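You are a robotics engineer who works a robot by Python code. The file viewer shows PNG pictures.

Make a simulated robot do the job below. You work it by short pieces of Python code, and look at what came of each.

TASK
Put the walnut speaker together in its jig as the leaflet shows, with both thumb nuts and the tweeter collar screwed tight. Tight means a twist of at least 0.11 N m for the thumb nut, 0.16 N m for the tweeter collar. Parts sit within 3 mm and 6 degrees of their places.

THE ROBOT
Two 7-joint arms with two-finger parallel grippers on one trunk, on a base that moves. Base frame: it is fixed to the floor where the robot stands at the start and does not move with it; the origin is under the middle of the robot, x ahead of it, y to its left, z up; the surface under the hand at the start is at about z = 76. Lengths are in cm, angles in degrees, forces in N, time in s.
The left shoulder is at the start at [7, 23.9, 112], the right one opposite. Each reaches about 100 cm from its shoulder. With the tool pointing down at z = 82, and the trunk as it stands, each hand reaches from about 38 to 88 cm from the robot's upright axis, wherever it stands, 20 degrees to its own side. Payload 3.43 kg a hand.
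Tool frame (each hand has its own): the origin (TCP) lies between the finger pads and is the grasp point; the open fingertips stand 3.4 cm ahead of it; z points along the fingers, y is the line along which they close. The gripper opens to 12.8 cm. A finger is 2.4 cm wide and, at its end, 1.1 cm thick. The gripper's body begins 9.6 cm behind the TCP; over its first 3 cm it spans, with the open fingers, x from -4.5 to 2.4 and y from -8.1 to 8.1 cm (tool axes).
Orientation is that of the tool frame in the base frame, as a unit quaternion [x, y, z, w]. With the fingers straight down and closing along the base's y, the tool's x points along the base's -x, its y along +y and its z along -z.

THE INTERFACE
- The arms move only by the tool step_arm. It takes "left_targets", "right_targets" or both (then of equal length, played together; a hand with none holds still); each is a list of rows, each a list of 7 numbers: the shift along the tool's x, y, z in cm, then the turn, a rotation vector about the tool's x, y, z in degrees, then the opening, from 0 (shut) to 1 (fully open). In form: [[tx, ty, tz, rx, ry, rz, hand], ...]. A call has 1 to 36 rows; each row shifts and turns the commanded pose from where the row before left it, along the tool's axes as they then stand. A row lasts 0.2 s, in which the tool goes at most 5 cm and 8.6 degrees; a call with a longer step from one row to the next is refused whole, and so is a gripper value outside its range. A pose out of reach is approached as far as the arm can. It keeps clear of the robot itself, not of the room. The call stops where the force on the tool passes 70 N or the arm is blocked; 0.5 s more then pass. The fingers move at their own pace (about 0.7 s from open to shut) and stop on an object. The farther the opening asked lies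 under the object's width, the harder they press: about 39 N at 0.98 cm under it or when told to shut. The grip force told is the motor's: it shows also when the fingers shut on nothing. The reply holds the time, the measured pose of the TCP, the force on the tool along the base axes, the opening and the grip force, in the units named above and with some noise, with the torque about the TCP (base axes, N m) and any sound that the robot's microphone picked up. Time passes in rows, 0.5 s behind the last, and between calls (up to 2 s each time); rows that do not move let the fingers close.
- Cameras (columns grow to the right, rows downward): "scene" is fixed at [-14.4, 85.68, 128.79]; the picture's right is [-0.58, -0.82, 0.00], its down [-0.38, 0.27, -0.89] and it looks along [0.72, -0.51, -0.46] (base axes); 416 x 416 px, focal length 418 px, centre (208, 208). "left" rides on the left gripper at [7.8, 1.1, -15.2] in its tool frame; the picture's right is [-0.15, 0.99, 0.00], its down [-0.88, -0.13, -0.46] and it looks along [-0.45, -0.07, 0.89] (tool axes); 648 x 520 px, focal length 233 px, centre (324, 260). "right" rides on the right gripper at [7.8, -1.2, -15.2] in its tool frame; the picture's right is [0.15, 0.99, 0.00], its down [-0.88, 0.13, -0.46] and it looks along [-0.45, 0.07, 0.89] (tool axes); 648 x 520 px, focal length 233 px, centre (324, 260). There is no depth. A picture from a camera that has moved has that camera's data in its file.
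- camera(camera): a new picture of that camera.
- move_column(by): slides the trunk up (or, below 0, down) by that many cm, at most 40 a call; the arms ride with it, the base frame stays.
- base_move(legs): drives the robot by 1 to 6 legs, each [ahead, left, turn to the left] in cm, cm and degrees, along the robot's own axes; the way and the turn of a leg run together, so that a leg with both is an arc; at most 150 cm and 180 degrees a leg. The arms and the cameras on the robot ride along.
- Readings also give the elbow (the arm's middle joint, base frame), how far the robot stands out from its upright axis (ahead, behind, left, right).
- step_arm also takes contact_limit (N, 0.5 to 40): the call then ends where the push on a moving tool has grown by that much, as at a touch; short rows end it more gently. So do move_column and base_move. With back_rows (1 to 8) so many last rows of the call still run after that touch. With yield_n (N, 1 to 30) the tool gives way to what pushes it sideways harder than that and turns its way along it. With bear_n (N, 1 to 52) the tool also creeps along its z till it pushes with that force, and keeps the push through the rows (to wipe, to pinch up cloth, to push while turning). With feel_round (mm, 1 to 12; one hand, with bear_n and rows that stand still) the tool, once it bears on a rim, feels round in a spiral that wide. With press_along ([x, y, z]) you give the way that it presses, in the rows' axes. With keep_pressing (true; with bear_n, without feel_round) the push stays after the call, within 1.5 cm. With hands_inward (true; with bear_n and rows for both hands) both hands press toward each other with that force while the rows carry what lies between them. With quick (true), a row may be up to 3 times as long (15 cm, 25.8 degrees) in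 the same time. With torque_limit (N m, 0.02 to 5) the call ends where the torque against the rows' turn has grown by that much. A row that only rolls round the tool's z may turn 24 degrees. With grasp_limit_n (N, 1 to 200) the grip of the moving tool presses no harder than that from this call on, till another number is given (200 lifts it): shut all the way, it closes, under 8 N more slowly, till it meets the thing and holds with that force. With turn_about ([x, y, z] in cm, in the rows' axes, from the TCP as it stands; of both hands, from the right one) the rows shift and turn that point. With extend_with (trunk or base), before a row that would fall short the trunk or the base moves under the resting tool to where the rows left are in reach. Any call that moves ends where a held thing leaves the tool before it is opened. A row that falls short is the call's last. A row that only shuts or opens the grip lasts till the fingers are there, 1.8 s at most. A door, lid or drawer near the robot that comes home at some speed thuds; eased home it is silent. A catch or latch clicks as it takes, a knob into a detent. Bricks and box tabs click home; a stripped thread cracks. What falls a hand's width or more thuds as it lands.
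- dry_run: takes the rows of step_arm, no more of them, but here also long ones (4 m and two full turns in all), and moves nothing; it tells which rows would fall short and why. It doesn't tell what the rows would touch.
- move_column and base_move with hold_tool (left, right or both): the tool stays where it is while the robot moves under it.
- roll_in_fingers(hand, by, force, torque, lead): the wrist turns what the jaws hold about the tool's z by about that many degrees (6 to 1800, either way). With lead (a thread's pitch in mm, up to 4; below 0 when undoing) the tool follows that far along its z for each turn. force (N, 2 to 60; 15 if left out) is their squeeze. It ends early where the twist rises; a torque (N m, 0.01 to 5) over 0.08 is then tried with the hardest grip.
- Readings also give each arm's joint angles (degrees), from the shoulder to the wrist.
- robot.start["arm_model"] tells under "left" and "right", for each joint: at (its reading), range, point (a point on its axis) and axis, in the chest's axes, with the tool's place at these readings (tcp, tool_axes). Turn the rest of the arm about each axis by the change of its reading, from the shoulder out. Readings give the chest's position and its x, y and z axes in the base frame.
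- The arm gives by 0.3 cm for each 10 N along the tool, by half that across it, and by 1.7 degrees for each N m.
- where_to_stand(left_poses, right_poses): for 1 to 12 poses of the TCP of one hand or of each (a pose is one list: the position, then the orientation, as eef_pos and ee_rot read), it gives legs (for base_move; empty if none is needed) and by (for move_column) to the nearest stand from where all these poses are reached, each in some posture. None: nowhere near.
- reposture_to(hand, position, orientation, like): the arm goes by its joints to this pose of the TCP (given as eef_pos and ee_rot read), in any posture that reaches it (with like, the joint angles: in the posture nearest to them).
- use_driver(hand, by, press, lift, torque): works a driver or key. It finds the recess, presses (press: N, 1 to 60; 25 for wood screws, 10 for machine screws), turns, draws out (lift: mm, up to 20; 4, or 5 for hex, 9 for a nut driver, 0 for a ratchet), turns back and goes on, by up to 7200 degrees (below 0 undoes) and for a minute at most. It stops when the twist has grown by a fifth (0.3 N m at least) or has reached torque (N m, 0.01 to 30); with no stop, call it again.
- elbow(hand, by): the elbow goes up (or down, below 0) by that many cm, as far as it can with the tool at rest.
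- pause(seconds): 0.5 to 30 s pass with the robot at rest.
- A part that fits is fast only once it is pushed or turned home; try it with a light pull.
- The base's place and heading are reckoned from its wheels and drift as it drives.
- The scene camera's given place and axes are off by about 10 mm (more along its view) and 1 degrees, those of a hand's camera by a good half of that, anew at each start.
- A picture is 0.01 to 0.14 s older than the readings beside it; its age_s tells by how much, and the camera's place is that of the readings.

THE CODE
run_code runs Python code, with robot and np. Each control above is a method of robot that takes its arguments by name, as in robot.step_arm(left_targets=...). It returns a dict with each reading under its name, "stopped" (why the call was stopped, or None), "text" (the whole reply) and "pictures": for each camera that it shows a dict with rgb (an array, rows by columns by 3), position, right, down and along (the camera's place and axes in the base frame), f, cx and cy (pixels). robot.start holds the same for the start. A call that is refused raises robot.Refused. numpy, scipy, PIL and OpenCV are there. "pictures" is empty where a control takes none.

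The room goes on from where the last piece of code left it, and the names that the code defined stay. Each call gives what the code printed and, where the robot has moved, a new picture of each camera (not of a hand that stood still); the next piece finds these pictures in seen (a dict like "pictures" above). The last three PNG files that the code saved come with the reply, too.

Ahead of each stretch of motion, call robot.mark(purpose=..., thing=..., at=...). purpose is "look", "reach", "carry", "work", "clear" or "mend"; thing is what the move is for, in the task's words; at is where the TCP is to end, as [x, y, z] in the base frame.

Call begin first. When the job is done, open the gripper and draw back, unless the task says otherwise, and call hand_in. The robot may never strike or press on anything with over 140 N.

Request:
begin()

```text
The code runs in /workdir/runs/start0.
clock: 0.0
left_eef_pos: [63.83, 18.1, 110.97]
left_ee_rot: [0.0, 1.0, 0.0, -0.001]
left_force: [-0.3, -0.4, 1.2]
left_torque: [0.0, 0.02, 0.0]
left_opening: 12.81
left_grasp_force: 0.1
left_joint angles: [100.4, 29.5, -70.2, 85.2, -82.4, 115.3, -121.1]
left_elbow: [45.13, 42.21, 120.41]
right_eef_pos: [45.7, -25.37, 106.5]
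right_ee_rot: [0.0, 1.0, 0.0, -0.001]
right_force: [0.0, 0.3, 0.6]
right_torque: [-0.01, 0.0, 0.0]
right_opening: 12.81
right_grasp_force: 0.1
right_joint angles: [92.6, 48.9, -59.7, 124.2, -69.2, 115.1, -99.6]
right_elbow: [37.15, -54.2, 114.95]
trunk travel left (down, up): [-60.0, 34.0]
robot x, y, heading: [-0.27, -0.34, -0.1]
stands out: [69.5, 29.9, 50.7, 62.6]
chest position: [0.61, 0.0, 111.93]
chest axes: [[1.0, 0.0, -0.0043], [0.0, 1.0, 0.0005], [0.0043, -0.0005, 1.0]]
at 0 s; pictures: scene, right, left
```

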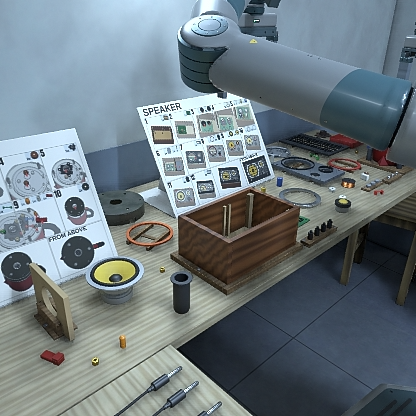

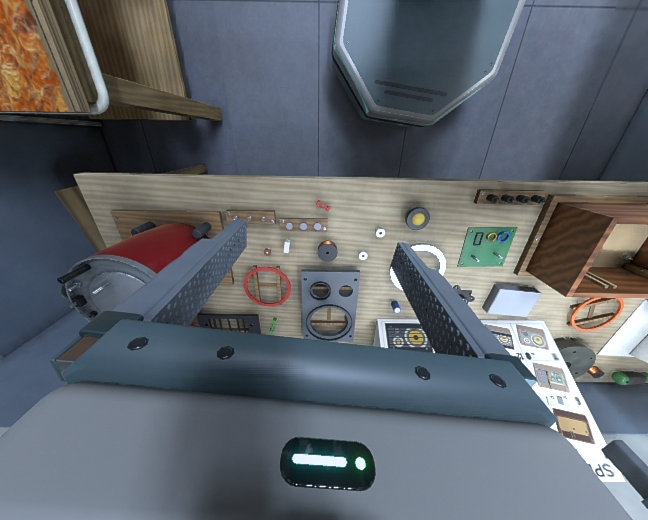

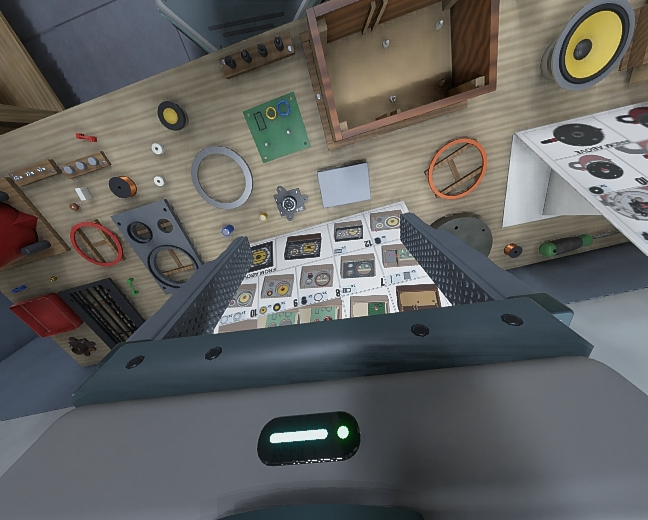

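```python
import numpy as np, cv2, os, json
from PIL import Image
print(robot.start.keys())
for k,v in robot.start['pictures'].items():
    print(k, {a:(b if a!='rgb' else b.shape) for a,b in v.items()})
print(robot.start['arm_model'])
print(os.listdir('.'))
def crop(p,x0,y0,x1,y1,s,name):
    im=p['rgb'] if isinstance(p,dict) else p
    im=Image.fromarray(np.asarray(im).astype(np.uint8)).crop((x0,y0,x1,y1))
    im=im.resize((int((x1-x0)*s),int((y1-y0)*s)),Image.LANCZOS)
    im.save(name); return im
P0=robot.start['pictures']
crop(P0['scene'],125,80,290,230,7,'a.png')
crop(P0['left'],0,0,648,380,2.4,'b.png')
crop(P0['right'],180,160,648,400,3.2,'c.png')
```

```text
dict_keys(['stopped', 'text', 'clock', 'left_eef_pos', 'left_ee_rot', 'left_force', 'left_torque', 'left_opening', 'left_grasp_force', 'left_joint angles', 'left_elbow', 'right_eef_pos', 'right_ee_rot', 'right_force', 'right_torque', 'right_opening', 'right_grasp_force', 'right_joint angles', 'right_elbow', 'trunk travel left (down, up)', 'robot x, y, heading', 'stands out', 'chest position', 'chest axes', 'pictures', 'arm_model'])
scene {'position': array([-14.4 ,  85.68, 128.79]), 'right': array([-0.5781, -0.8159,  0.    ]), 'down': array([-0.3794,  0.2688, -0.8853]), 'along': array([ 0.7224, -0.5118, -0.4649]), 'f': 418.5, 'cx': 208.0, 'cy': 208.0, 'age_s': 0.043, 'rgb': (416, 416, 3)}
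right {'position': array([ 37.9 , -26.58, 121.73]), 'right': array([-0.1482,  0.9889,  0.001 ]), 'down': array([0.8805, 0.1315, 0.4555]), 'along': array([ 0.4503,  0.0685, -0.8903]), 'f': 232.6, 'cx': 324.0, 'cy': 260.0, 'age_s': 0.033, 'rgb': (520, 648, 3)}
left {'position': array([ 55.98,  19.19, 126.22]), 'right': array([1.470e-01, 9.891e-01, 5.000e-04]), 'down': array([ 0.8812, -0.1312,  0.4542]), 'along': array([ 0.4494, -0.0663, -0.8909]), 'f': 232.6, 'cx': 324.0, 'cy': 260.0, 'age_s': 0.052, 'rgb': (520, 648, 3)}
{'left': {'at': [100.41, 29.47, -70.23, 85.15, -82.44, 115.25, -121.07], 'range': [[-66.0, 170.0], [-23.0, 147.0], [-147.0, 147.0], [2.0, 144.0], [-164.0, 164.0], [-115.0, 115.0], [-172.0, 172.0]], 'point': [[6.52, 16.38, 0.06], [6.52, 23.99, 0.05], [17.52, 30.32, 2.12], [44.46, 42.4, 8.31], [52.12, 35.88, 13.35], [62.73, 18.15, 23.2], [62.77, 18.15, 17.7]], 'axis': [[0.0, -1.0, 0.0005], [-0.1849, 0.0004, 0.9828], [-0.8556, -0.492, -0.1608], [0.3375, -0.2948, -0.8939], [-0.4634, 0.7746, -0.4304], [0.8567, 0.5159, 0.0061], [-0.0074, 0.0005, 1.0]], 'slides': [False, False, False, False, False, False, False], 'tcp': [62.91, 18.14, -0.4], 'tool_axes': [[-1.0, 0.0002, -0.0074], [0.0002, 1.0, -0.0005], [0.0074, -0.0005, -1.0]]}, 'right': {'at': [92.62, 48.93, -59.69, 124.2, -69.16, 115.11, -99.6], 'range': [[-66.0, 170.0], [-23.0, 147.0], [-147.0, 147.0], [2.0, 144.0], [-164.0, 164.0], [-115.0, 115.0], [-172.0, 172.0]], 'point': [[6.52, -16.28, 0.07], [6.52, -23.89, 0.07], [14.96, -33.58, 0.5], [36.68, -54.34, 3.24], [41.19, -45.71, 8.9], [44.57, -25.27, 18.62], [44.61, -25.27, 13.12]], 'axis': [[0.0, -1.0, 0.0005], [0.0499, -0.0005, -0.9988], [0.6562, -0.7538, 0.0331], [-0.4231, -0.3312, 0.8434], [0.1479, 0.8931, 0.425], [-0.986, 0.1668, -0.0074], [0.0074, -0.0005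, -1.0]], 'slides': [False, False, False, False, False, False, False], 'tcp': [44.75, -25.28, -4.98], 'tool_axes': [[-1.0, 0.0, -0.0074], [0.0, 1.0, -0.0005], [0.0074, -0.0005, -1.0]]}}
['now.json', '.link', '.new', '.mark', '.shown', 'printed.txt', 'pics']
at 0 s; pictures: a.png, b.png, c.png
```

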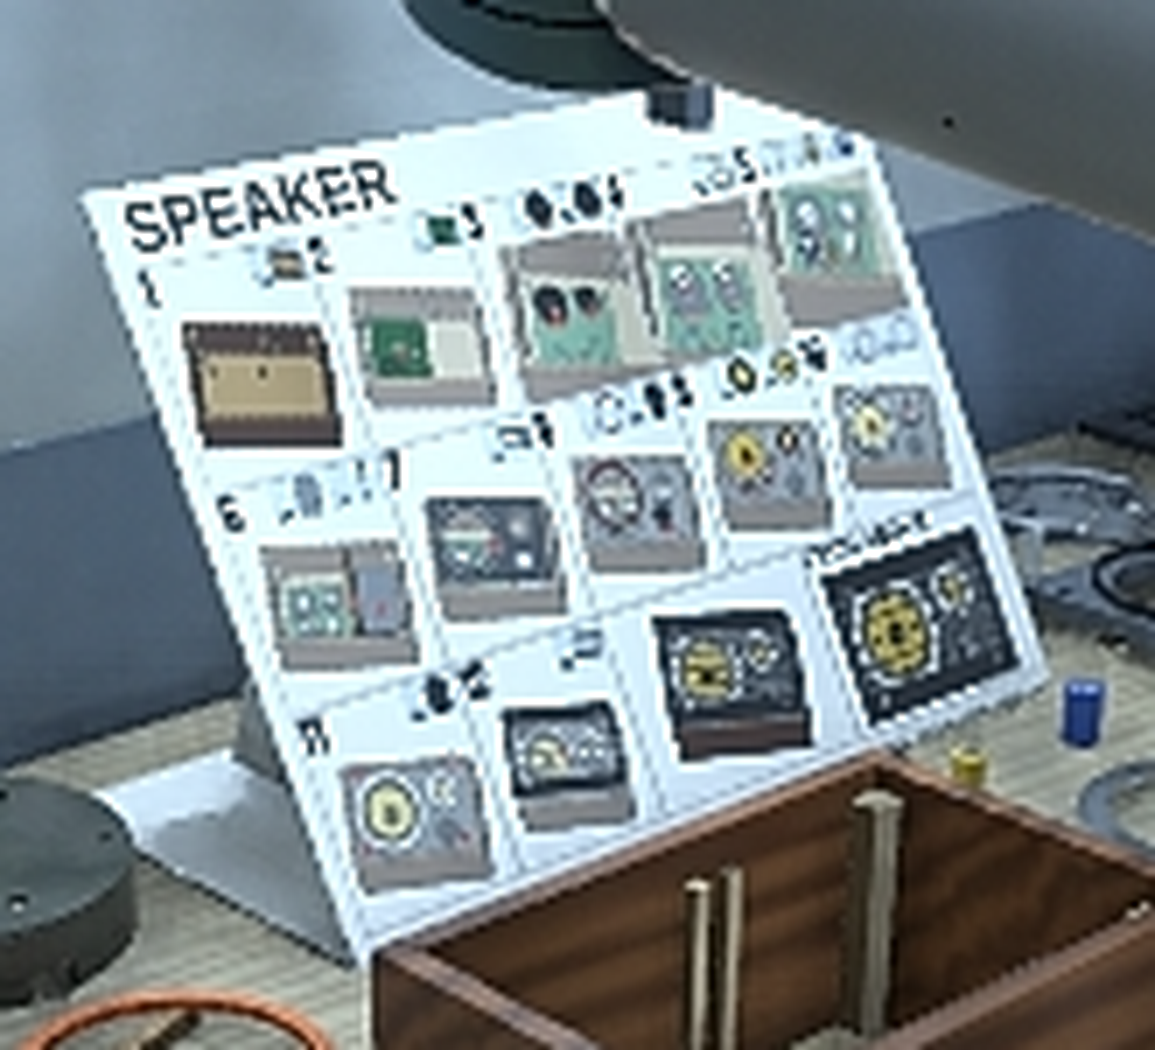

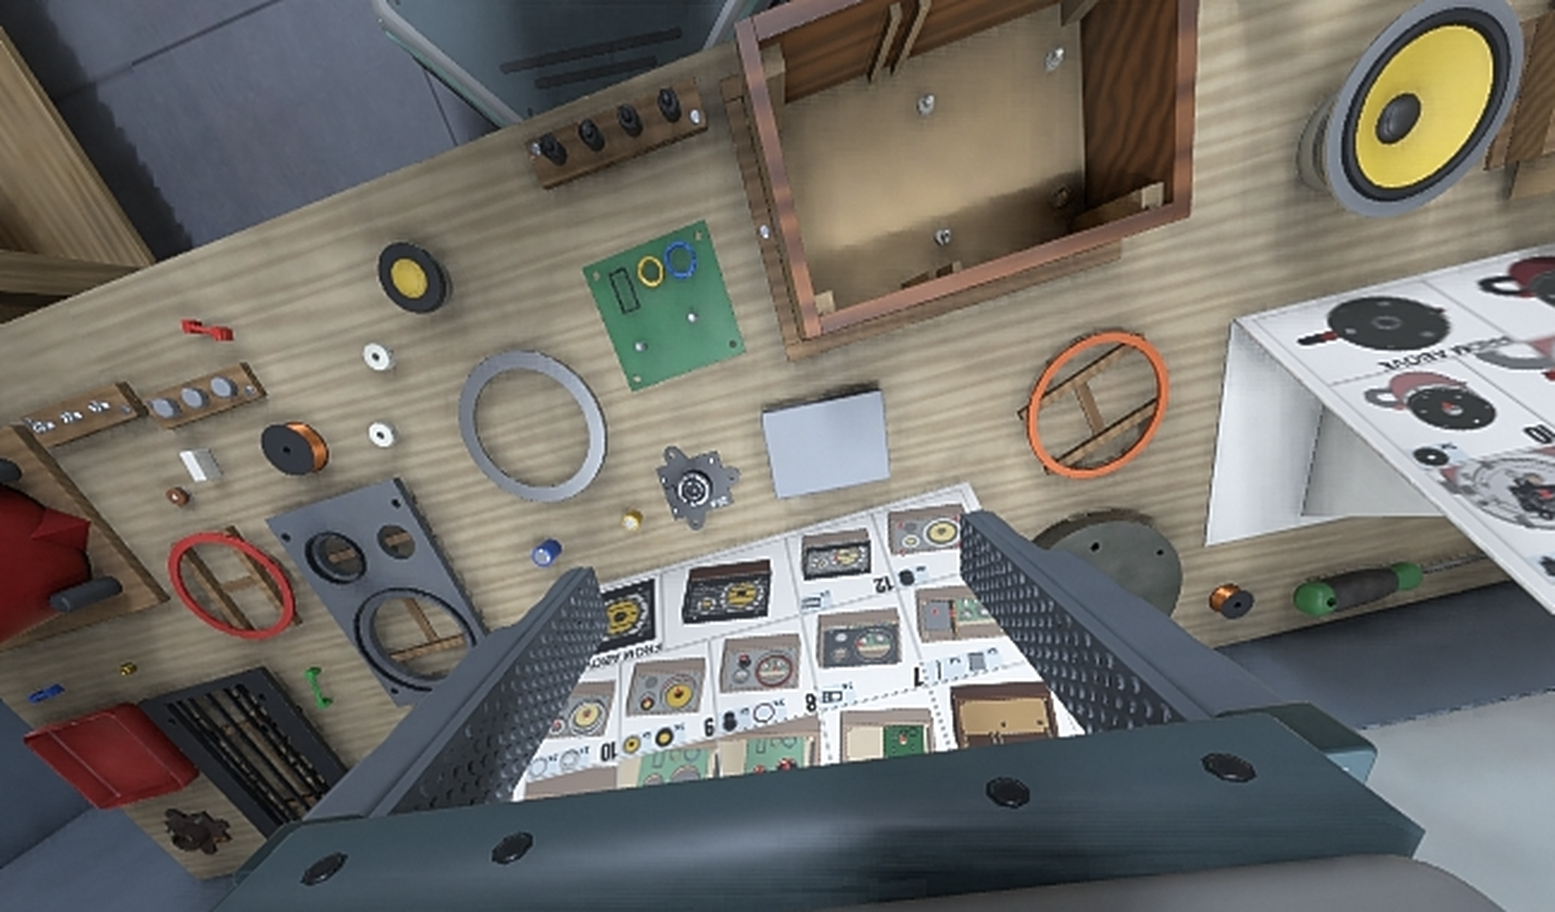

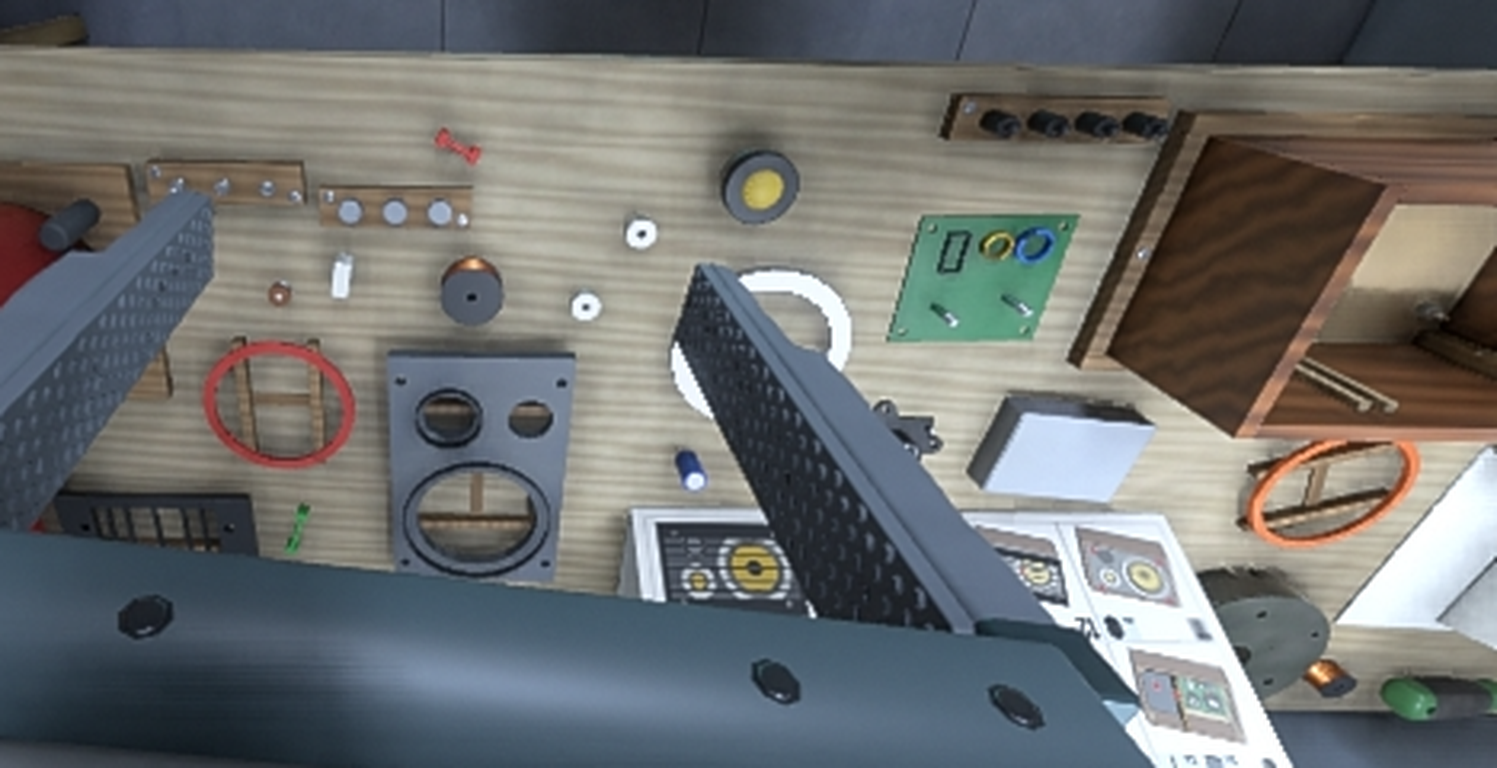

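```python
from scipy.spatial.transform import Rotation as Rot
def ray(p,u,v):
    d=np.array(p['along'])+np.array(p['right'])*(u-p['cx'])/p['f']+np.array(p['down'])*(v-p['cy'])/p['f']
    return d/np.linalg.norm(d)
def onz(p,u,v,z):
    d=ray(p,u,v); o=np.array(p['position']); return o+d*(z-o[2])/d[2]
def proj(p,X):
    X=np.asarray(X,float)-np.array(p['position'])
    a=X@np.array(p['along'])
    return np.stack([p['cx']+p['f']*(X@np.array(p['right']))/a,p['cy']+p['f']*(X@np.array(p['down']))/a],-1)
def tri(*obs):
    A=np.zeros((3,3));b=np.zeros(3)
    for p,u,v in obs:
        d=ray(p,u,v);M=np.eye(3)-np.outer(d,d);A+=M;b+=M@np.array(p['position'])
    X=np.linalg.solve(A,b)
    return X.round(2),[ (proj(p,X)-[u,v]).round(1) for p,u,v in obs]
def rect(p,O,ex,ey,w,h,s):
    # picture of a plane: O top-left, ex to the right, ey downward; s px per cm
    uu,vv=np.meshgrid((np.arange(int(w*s))+.5)/s,(np.arange(int(h*s))+.5)/s)
    X=np.array(O)+uu[...,None]*np.array(ex)+vv[...,None]*np.array(ey)
    q=proj(p,X)-0.5
    return cv2.remap(np.ascontiguousarray(p['rgb']).astype(np.uint8),q[...,0].astype(np.float32),q[...,1].astype(np.float32),cv2.INTER_CUBIC)
def top(p,x0,x1,y0,y1,z,s,name=None,grid=5):
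    # x up, y to the left
    im=rect(p,[x1,y1,z],[0,-1,0],[-1,0,0],y1-y0,x1-x0,s)
    if grid:
        ov=im.copy()
        for x in np.arange(np.ceil(x0/grid)*grid,x1,grid):
            r=int((x1-x)*s);cv2.line(ov,(0,r),(im.shape[1],r),(0,255,255),1)
        for y in np.arange(np.ceil(y0/grid)*grid,y1,grid):
            c=int((y1-y)*s);cv2.line(ov,(c,0),(c,im.shape[0]),(0,255,255),1)
        im=cv2.addWeighted(im,.75,ov,.25,0)
        for x in np.arange(np.ceil(x0/grid)*grid,x1,grid):
            cv2.putText(im,'%g'%x,(2,int((x1-x)*s)-2),0,.45,(255,0,255),1)
        for y in np.arange(np.ceil(y0/grid)*grid,y1,grid):
            cv2.putText(im,'%g'%y,(int((y1-y)*s)+2,12),0,.45,(255,0,255),1)
    if name: Image.fromarray(im).save(name)
    return im
S,L,R=P0['scene'],P0['left'],P0['right']
print('leaflet BL',tri((S,125+360/7,80+965/7),(L,968/2.4,484/2.4),(R,180+1163/3.2,160+514/3.2)))
print('leaflet BR',tri((S,125+1050/7,80+675/7),(R,180+631/3.2,160+508/3.2)))
print('pcb corner',tri((L,583/2.4,268/2.4),(R,180+920/3.2,160+215/3.2)))
print('pcb corner',tri((L,745/2.4,351/2.4),(R,180+1032/3.2,160+339/3.2)))
print('cab corner',tri((L,806/2.4,341/2.4),(R,180+1233/3.2,160+436/3.2),(S,125+878/7,80+755/7)))
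print('cab corner',tri((L,1190/2.4,215/2.4),(S,125+370/7,80+950/7)))
top(L,30,95,-70,80,76,11,'a.png')
top(R,30,95,-80,50,76,12,'b.png')
crop(S,0,170,416,416,3.6,'c.png')
```

```text
leaflet BL (array([70.43, 35.58, 74.66]), [array([ 1.1, -1.4]), array([3.6, 0.2]), array([-2.9, -1.8])])
leaflet BR (array([77.27, -6.36, 73.62]), [array([-0.5, -0.6]), array([-0.2, -0.9])])
pcb corner (array([49.09,  5.19, 75.87]), [array([-0. ,  0.6]), array([ 0.4, -0.4])])
pcb corner (array([56.46, 16.48, 76.24]), [array([-0. ,  0.3]), array([ 0.1, -0.2])])
cab corner (array([56.65, 21.86, 85.32]), [array([5.5, 1.3]), array([-3.9, -3.1]), array([ 1.7, -2.4])])
cab corner (array([53.35, 45.06, 85.34]), [array([2.8, 2. ]), array([2.1, 0.9])])
at 0 s; pictures: a.png, b.png, c.png
```

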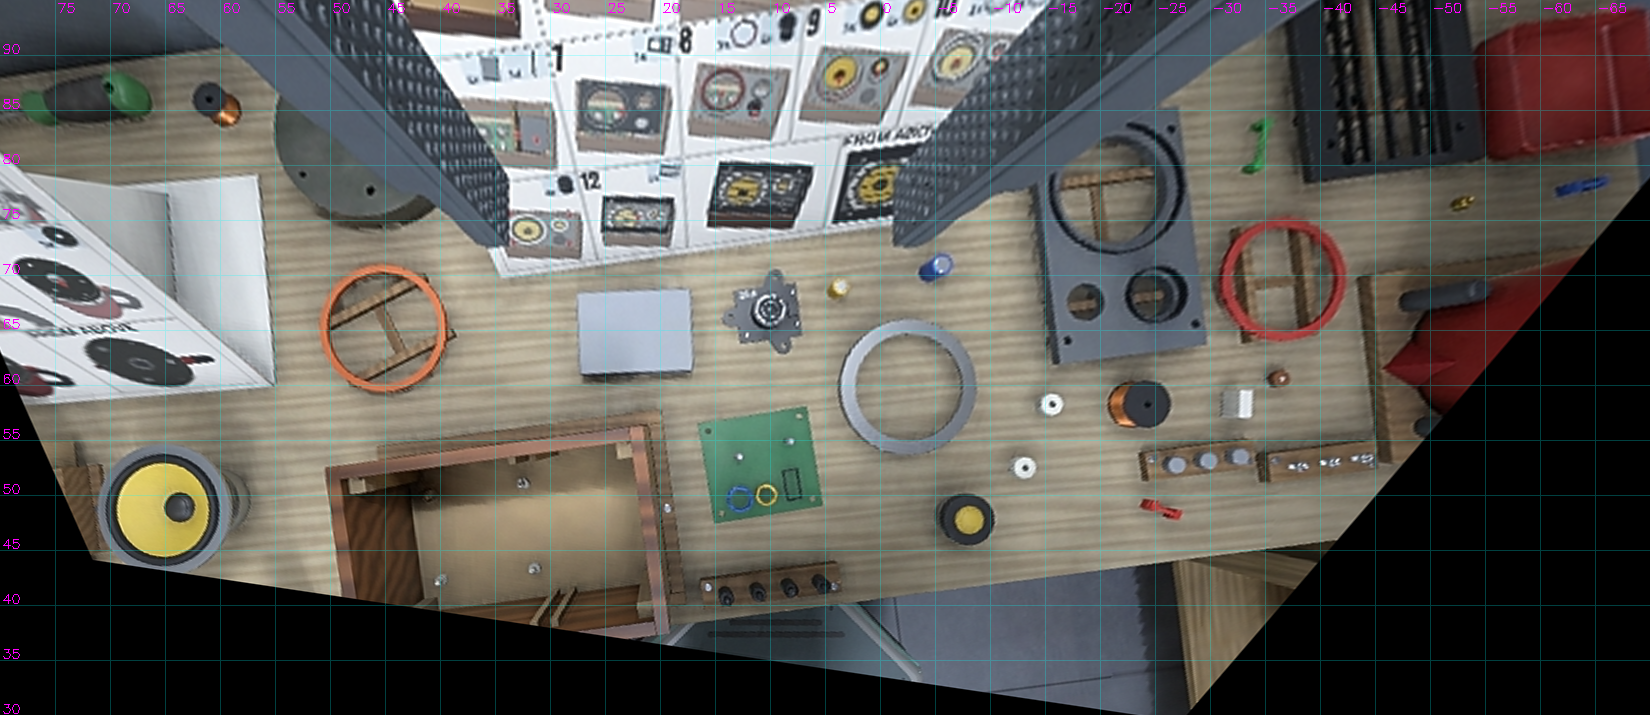

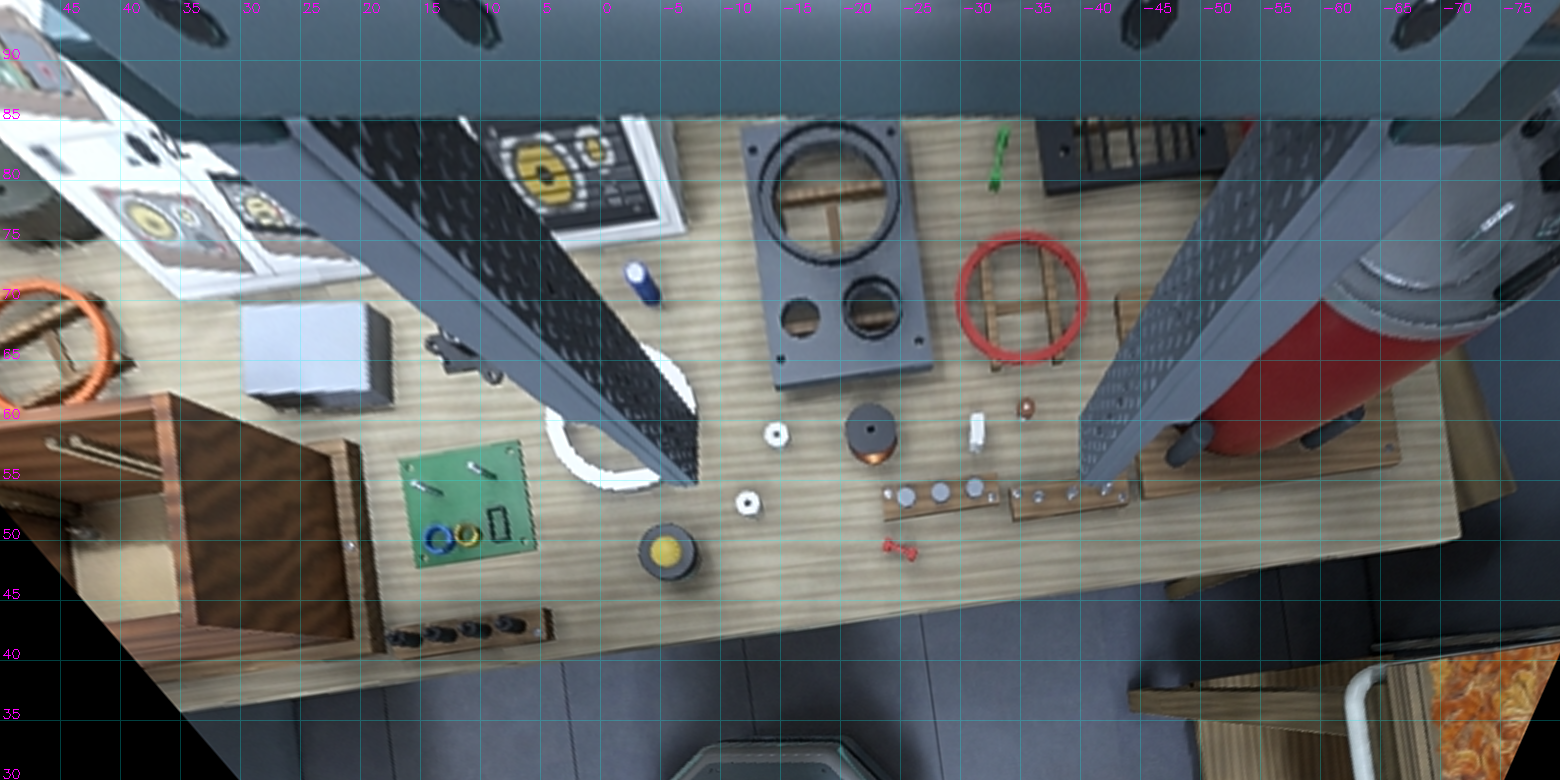

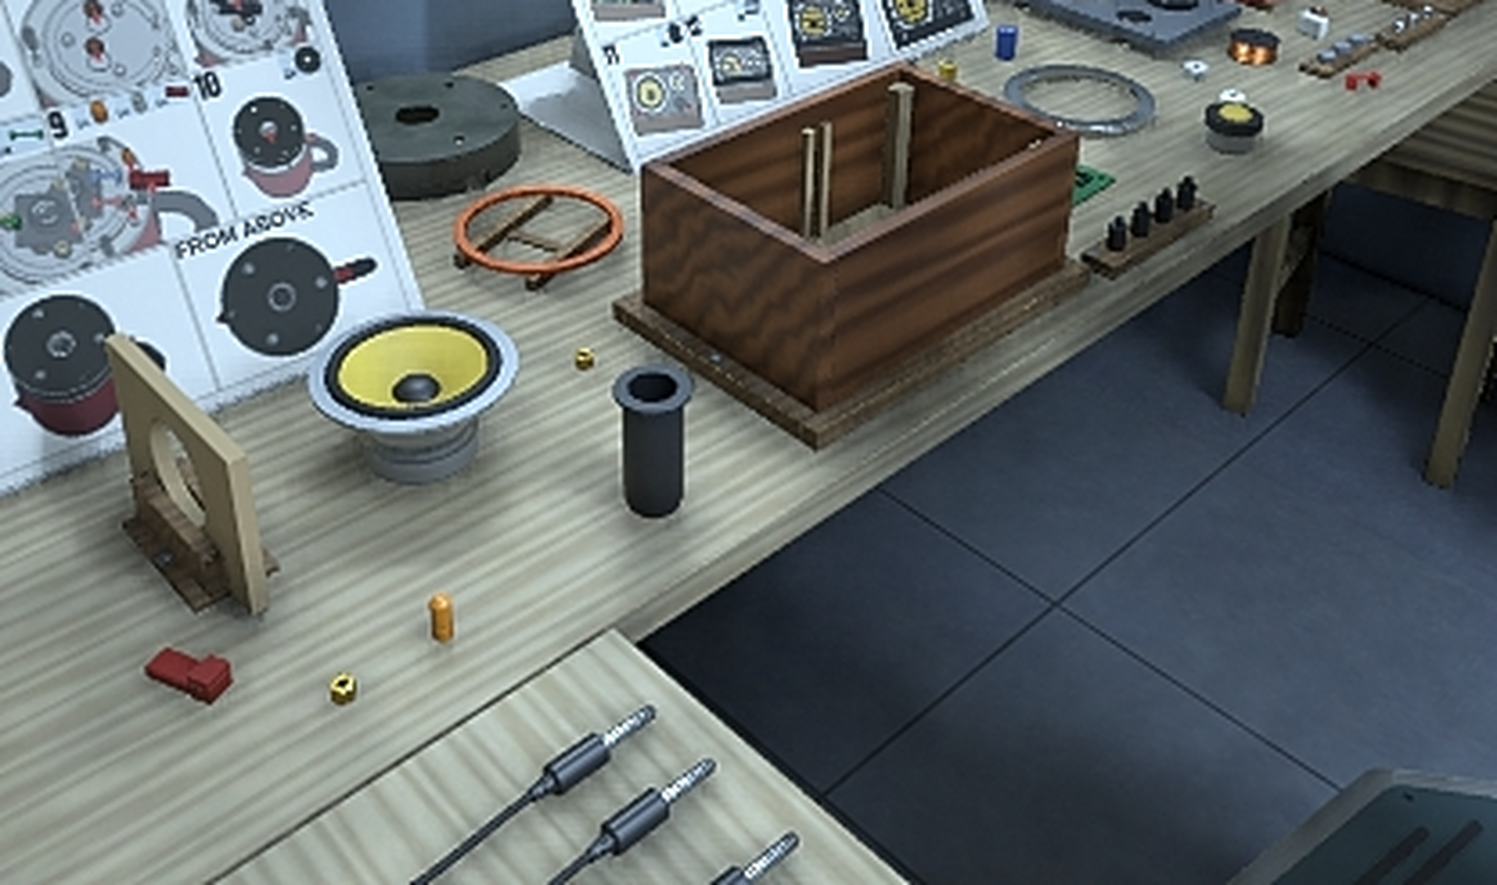

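```python
from scipy.optimize import least_squares
BL=np.array([70.0,35.0,76.]);BR=np.array([75.8,-7.0,76.])
ex=(BR-BL)/np.linalg.norm(BR-BL); back=np.array([-ex[1],ex[0],0]); print(ex,back,np.linalg.norm(BR-BL))
print(proj(S,BL),(125+360/7,80+965/7),proj(S,BR),(125+1050/7,80+675/7))
off=np.array([125+360/7,80+965/7])-proj(S,BL)
def f(x): return proj(S,BL+x[0]*(np.cos(x[1])*back+np.sin(x[1])*np.array([0,0,1])))+off-[125+82/7,80+187/7]
r=least_squares(f,[30,1]);print(r.x[0],np.degrees(r.x[1]))
H,th=r.x; up=np.cos(th)*back+np.sin(th)*np.array([0,0,1]); nrm=np.cross(ex,up); print(up,nrm, BL+H*up)
Image.fromarray(rect(L,BL+H*up-2*ex,ex,-up,46,H+2,30)).save('a.png')
ims=[robot.camera(camera='scene')['pictures']['scene'] for i in range(6)]
S2=dict(S);S2['rgb']=np.mean([i['rgb'] for i in ims],0).astype(np.uint8)
Image.fromarray(rect(S2,BL+(H+2)*up-2*ex,ex,-up,46,H+5,30)).save('b.png')
crop(S2,250,120,416,260,8,'c.png')
print(robot.dry_run(left_targets=[[0,0,1,0,0,0,1]]))
```

```text
[ 0.13679702 -0.9905991   0.        ] [0.9905991  0.13679702 0.        ] 42.3985848820453
[180.05574953 212.09614278] (176.42857142857144, 217.85714285714286) [279.63279238 170.16098761] (275.0, 176.42857142857144)
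30.69533389234145 61.282169001894104
[0.47597935 0.06573048 0.87699667] [-0.86875211 -0.11997053  0.48049645] [ 84.61034511  37.01761909 102.91970564]
{'stopped': None, 'text': 'every row is in reach', 'every row is in reach': '', 'pictures': {}}
at 0 s; pictures: scene, a.png, b.png, c.png
```

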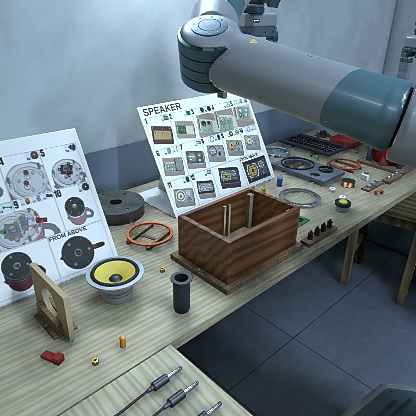

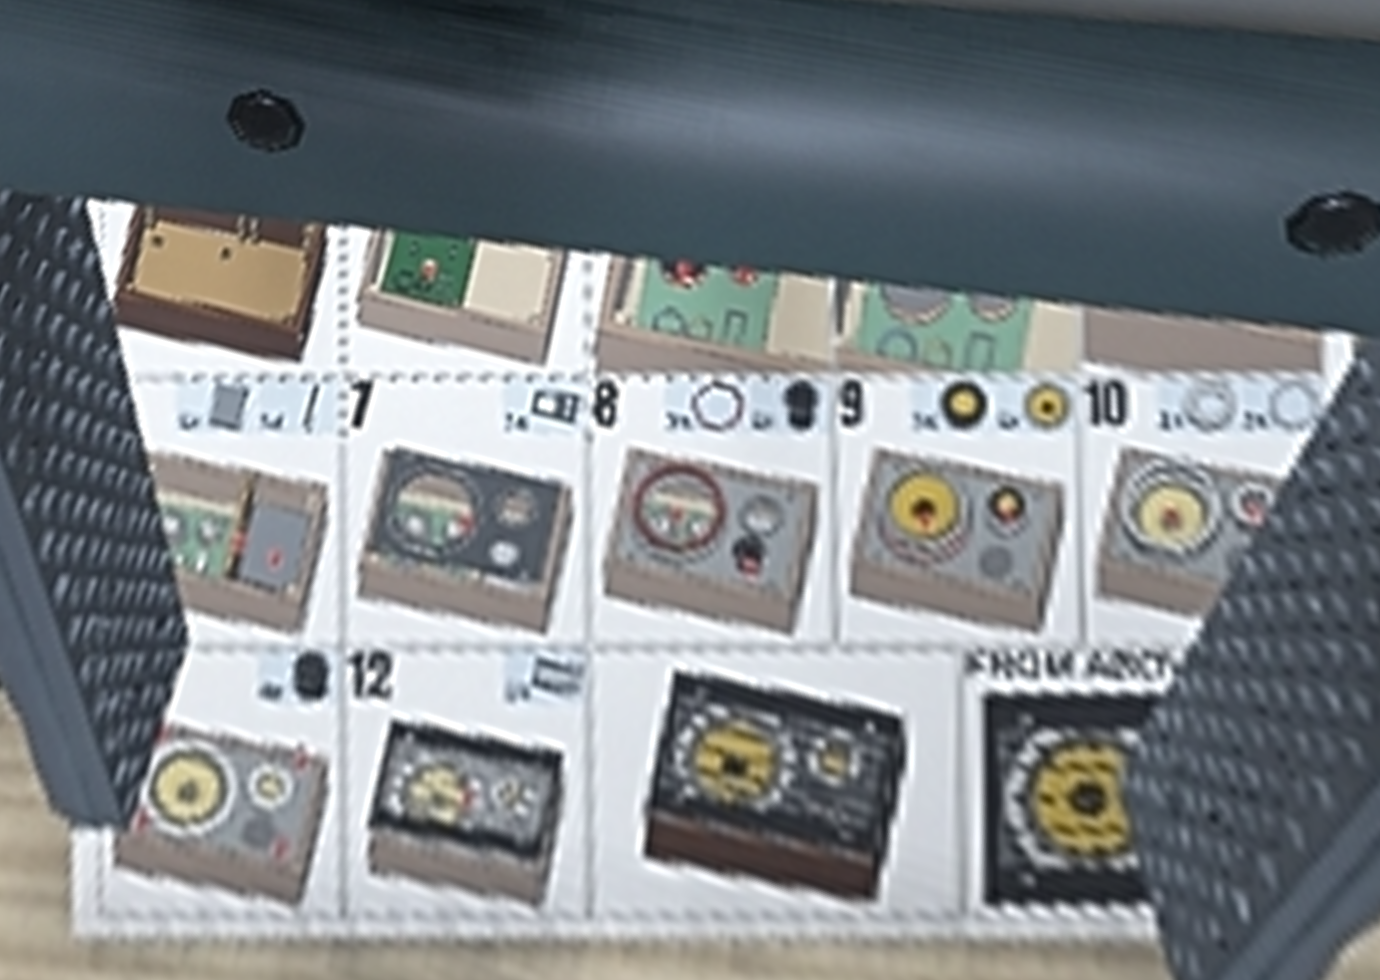

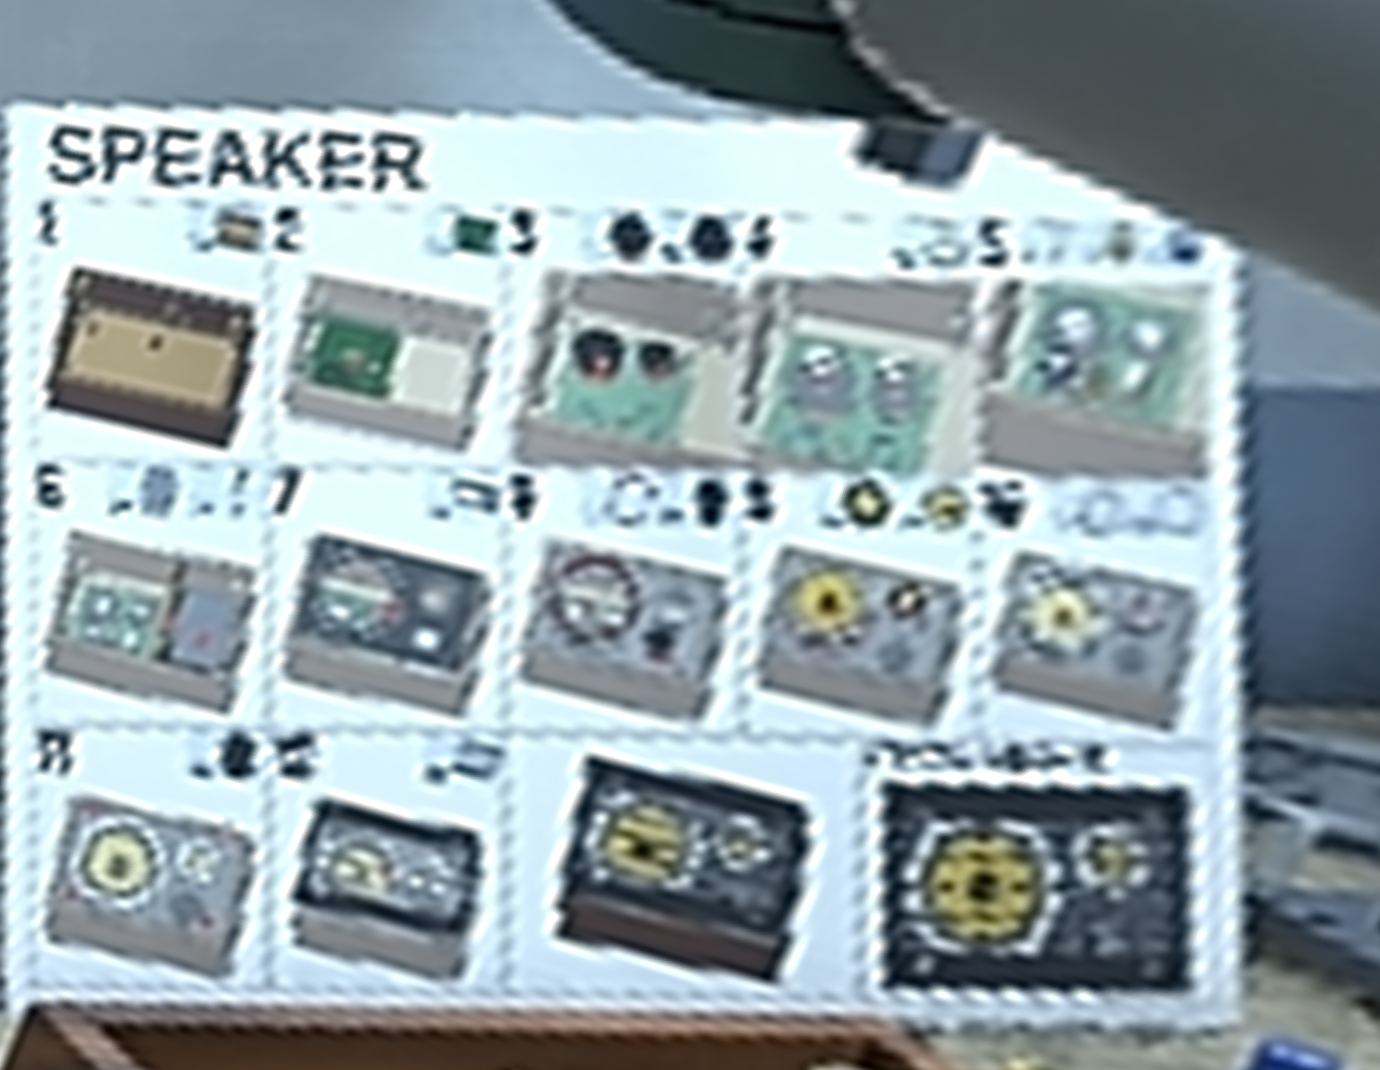

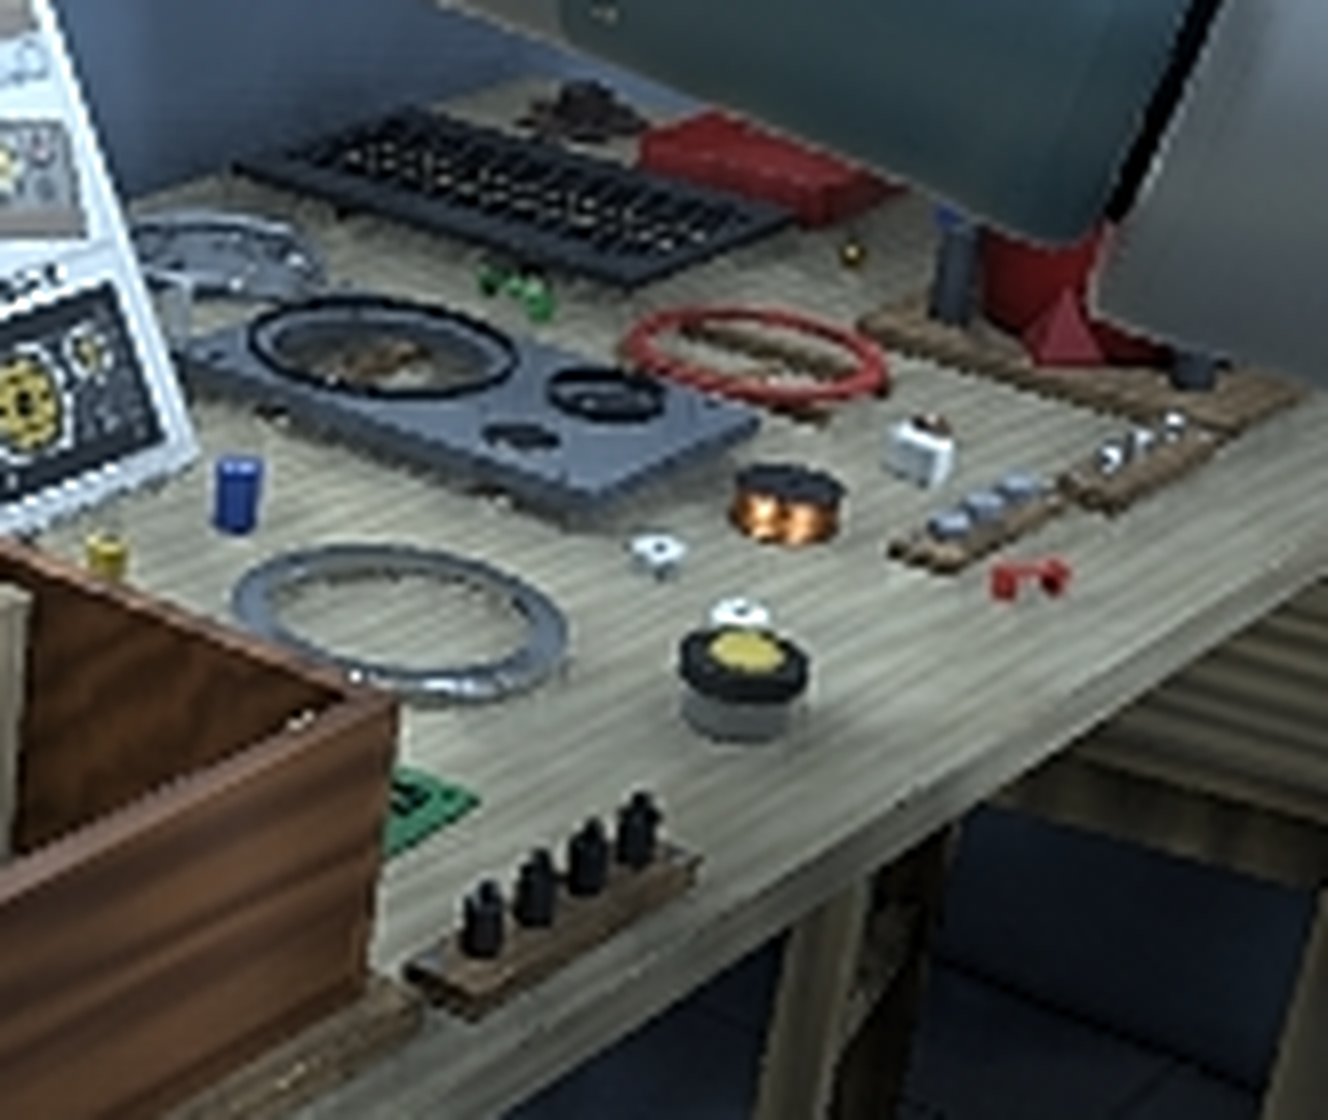

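```python
from scipy.spatial.transform import Slerp
from scipy.interpolate import PchipInterpolator
ST=dict(robot.start); OPEN={'left':1.0,'right':1.0}; LOG=[]; PICS={}
def upd(r,show=True):
    global ST
    for k,v in r.items():
        if k not in('pictures',): ST[k]=v
    LOG.append({k:v for k,v in r.items() if k!='pictures'})
    if show: brief(r)
    return r
def yawof(Rm): return np.degrees(np.arctan2(-Rm[0,1],Rm[1,1]))
def brief(r,hands=('left','right')):
    print('t',r.get('clock'),'stopped:',r.get('stopped'))
    for h in hands:
        if h+'_eef_pos' in r:
            Rm=Rot.from_quat(r[h+'_ee_rot']).as_matrix()
            print(' ',h,r[h+'_eef_pos'],'yaw %.1f'%yawof(Rm),'z',Rm[:,2].round(3),'F',r.get(h+'_force'),'T',r.get(h+'_torque'),'open',r.get(h+'_opening'),'grip',r.get(h+'_grasp_force'),'q',r.get(h+'_joint angles'))
def pose(h): return np.array(ST[h+'_eef_pos'],float),Rot.from_quat(ST[h+'_ee_rot']).as_matrix()
D0=np.diag([-1.,1,-1])
def Rz(a): return Rot.from_euler('z',a,degrees=True).as_matrix()
def Ry(a): return Rot.from_euler('y',a,degrees=True).as_matrix()
def Rx(a): return Rot.from_euler('x',a,degrees=True).as_matrix()
def down(yaw=0,pitch=0,roll=0): return Rz(yaw)@Rx(roll)@Ry(-pitch)@D0   # pitch>0 tips the fingers ahead
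def rows_from(p0,R0,ps,Rs,os_):
    rows=[];p,Rm=p0,R0
    for q,Q,o in zip(ps,Rs,os_):
        rows.append([*map(float,Rm.T@(q-p)),*map(float,np.degrees(Rot.from_matrix(Rm.T@Q).as_rotvec())),float(np.clip(o,0,1))]);p,Rm=q,Q
    return rows
def plan(h,wps,v=4.0,w=7.5,n=None,start=None):
    # wps: list of (pos, R or None, opening in cm or None); a smooth path through them
    p0,R0=pose(h) if start is None else start
    P=[p0];Q=[R0];O=[OPEN[h]]
    for wp in wps:
        P.append(np.array(wp[0],float));Q.append(Q[-1] if len(wp)<2 or wp[1] is None else wp[1]);O.append(O[-1] if len(wp)<3 or wp[2] is None else wp[2]/12.8)
    T=[0]
    for i in range(1,len(P)):
        a=np.degrees(Rot.from_matrix(Q[i-1].T@Q[i]).magnitude())
        T.append(T[-1]+max(np.linalg.norm(P[i]-P[i-1])/v,a/w,0.5))
    T=np.array(T);f=PchipInterpolator(T,np.array(P));sl=Slerp(T,Rot.from_matrix(np.array(Q)))
    N=n or max(2,int(np.ceil(T[-1]))+1)
    while True:
        sp=np.ones(N);k=min(2,N//2)
        for i in range(k): sp[i]=sp[-1-i]=(i+1)/(k+1)
        t=np.clip(np.cumsum(sp)/sp.sum()*T[-1],0,T[-1])
        ps=f(t);Rs=sl(t).as_matrix();rows=rows_from(p0,R0,ps,Rs,np.interp(t,T,O))
        a=np.array(rows)
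        if np.linalg.norm(a[:,:3],axis=1).max()<=min(4.95,v*1.2) and np.linalg.norm(a[:,3:6],axis=1).max()<=8.5: break
        N+=1
    return rows,ps,Rs
def send(h,rows,show=True,**kw):
    for i in range(0,len(rows),36):
        r=robot.step_arm(**{h+'_targets':rows[i:i+36]},**kw);OPEN[h]=rows[i:i+36][-1][6];upd(r,False)
        if r['stopped']: break
    if show: brief(r,(h,))
    return r
def go(h,wps,v=4.0,w=7.5,hold=0,n=None,**kw):
    rows,_,_=plan(h,wps,v,w,n); rows+= [[0,0,0,0,0,0,rows[-1][6]]]*hold
    return send(h,rows,**kw)
def dry(h,wps,**k):
    rows,_,_=plan(h,wps,**k); return len(rows),robot.dry_run(**{h+'_targets':rows[:36]})['text']
def snap(h,name=None,n=3):
    ps=[robot.camera(camera=h)['pictures'][h] for i in range(n)]
    p=dict(ps[-1]);p['rgb']=np.mean([q['rgb'] for q in ps],0).round().astype(np.uint8)
    if h!='scene': p['tcp'],p['R']=pose(h);p['hand']=h;p['base']=ST['robot x, y, heading']
    if name: PICS[name]=p
    return p
for h in('left','right'):
    P0[h]['tcp'],P0[h]['R']=pose(h);P0[h]['hand']=h;PICS['start_'+h]=P0[h]
mid=(BL+BR)/2
tgt=mid+4.6*back+np.array([0,0,24.7])
wps=[(tgt,down(7.9,53),None)]
print(tgt,dry('left',wps))
robot.mark(purpose='look',thing='leaflet',at=tgt.tolist())
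r=go('left',wps)
print(r['text'])
p=snap('left','leaf1')
Image.fromarray(rect(p,BL+H*up-1*ex,ex,-up,44,H+1,36)).save('a.png')
```

```text
[ 77.45675586  14.62926629 100.7       ] (9, 'every row is in reach')
t 3.0 stopped: None
  left [77.58, 14.59, 100.68] yaw 7.8 z [ 0.794  0.107 -0.599] F [-1.3, 0.2, 0.1] T [0.0, -0.01, -0.01] open 12.81 grip 0.0 q [93.7, 31.3, -90.1, 104.1, -139.5, 83.0, -96.2]
clock: 3.0
left_eef_pos: [77.58, 14.59, 100.68]
left_ee_rot: [-0.062, 0.892, 0.029, 0.447]
left_force: [-1.3, 0.2, 0.1]
left_torque: [0.0, -0.01, -0.01]
left_opening: 12.81
left_grasp_force: 0.0
left_joint angles: [93.7, 31.3, -90.1, 104.1, -139.5, 83.0, -96.2]
left_elbow: [45.11, 43.21, 114.5]
right_eef_pos: [45.74, -25.37, 106.5]
right_ee_rot: [0.0, 1.0, 0.001, -0.001]
right_force: [0.9, -0.3, 0.5]
right_torque: [-0.01, 0.01, 0.0]
right_opening: 12.81
right_grasp_force: 0.1
right_joint angles: [92.6, 48.9, -59.7, 124.1, -69.1, 115.1, -99.7]
right_elbow: [37.15, -54.2, 114.95]
left joints allow a turn about the tool's z of: [110.0, -300.0]
trunk travel left (down, up): [-60.0, 34.0]
robot x, y, heading: [-0.27, -0.34, -0.1]
stands out: [81.8, 29.9, 49.9, 62.6]
chest position: [0.6, -0.01, 111.9]
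chest axes: [[1.0, 0.0, -0.0042], [0.0, 1.0, 0.0005], [0.0042, -0.0005, 1.0]]
at 3 s; pictures: scene, left, a.png
```

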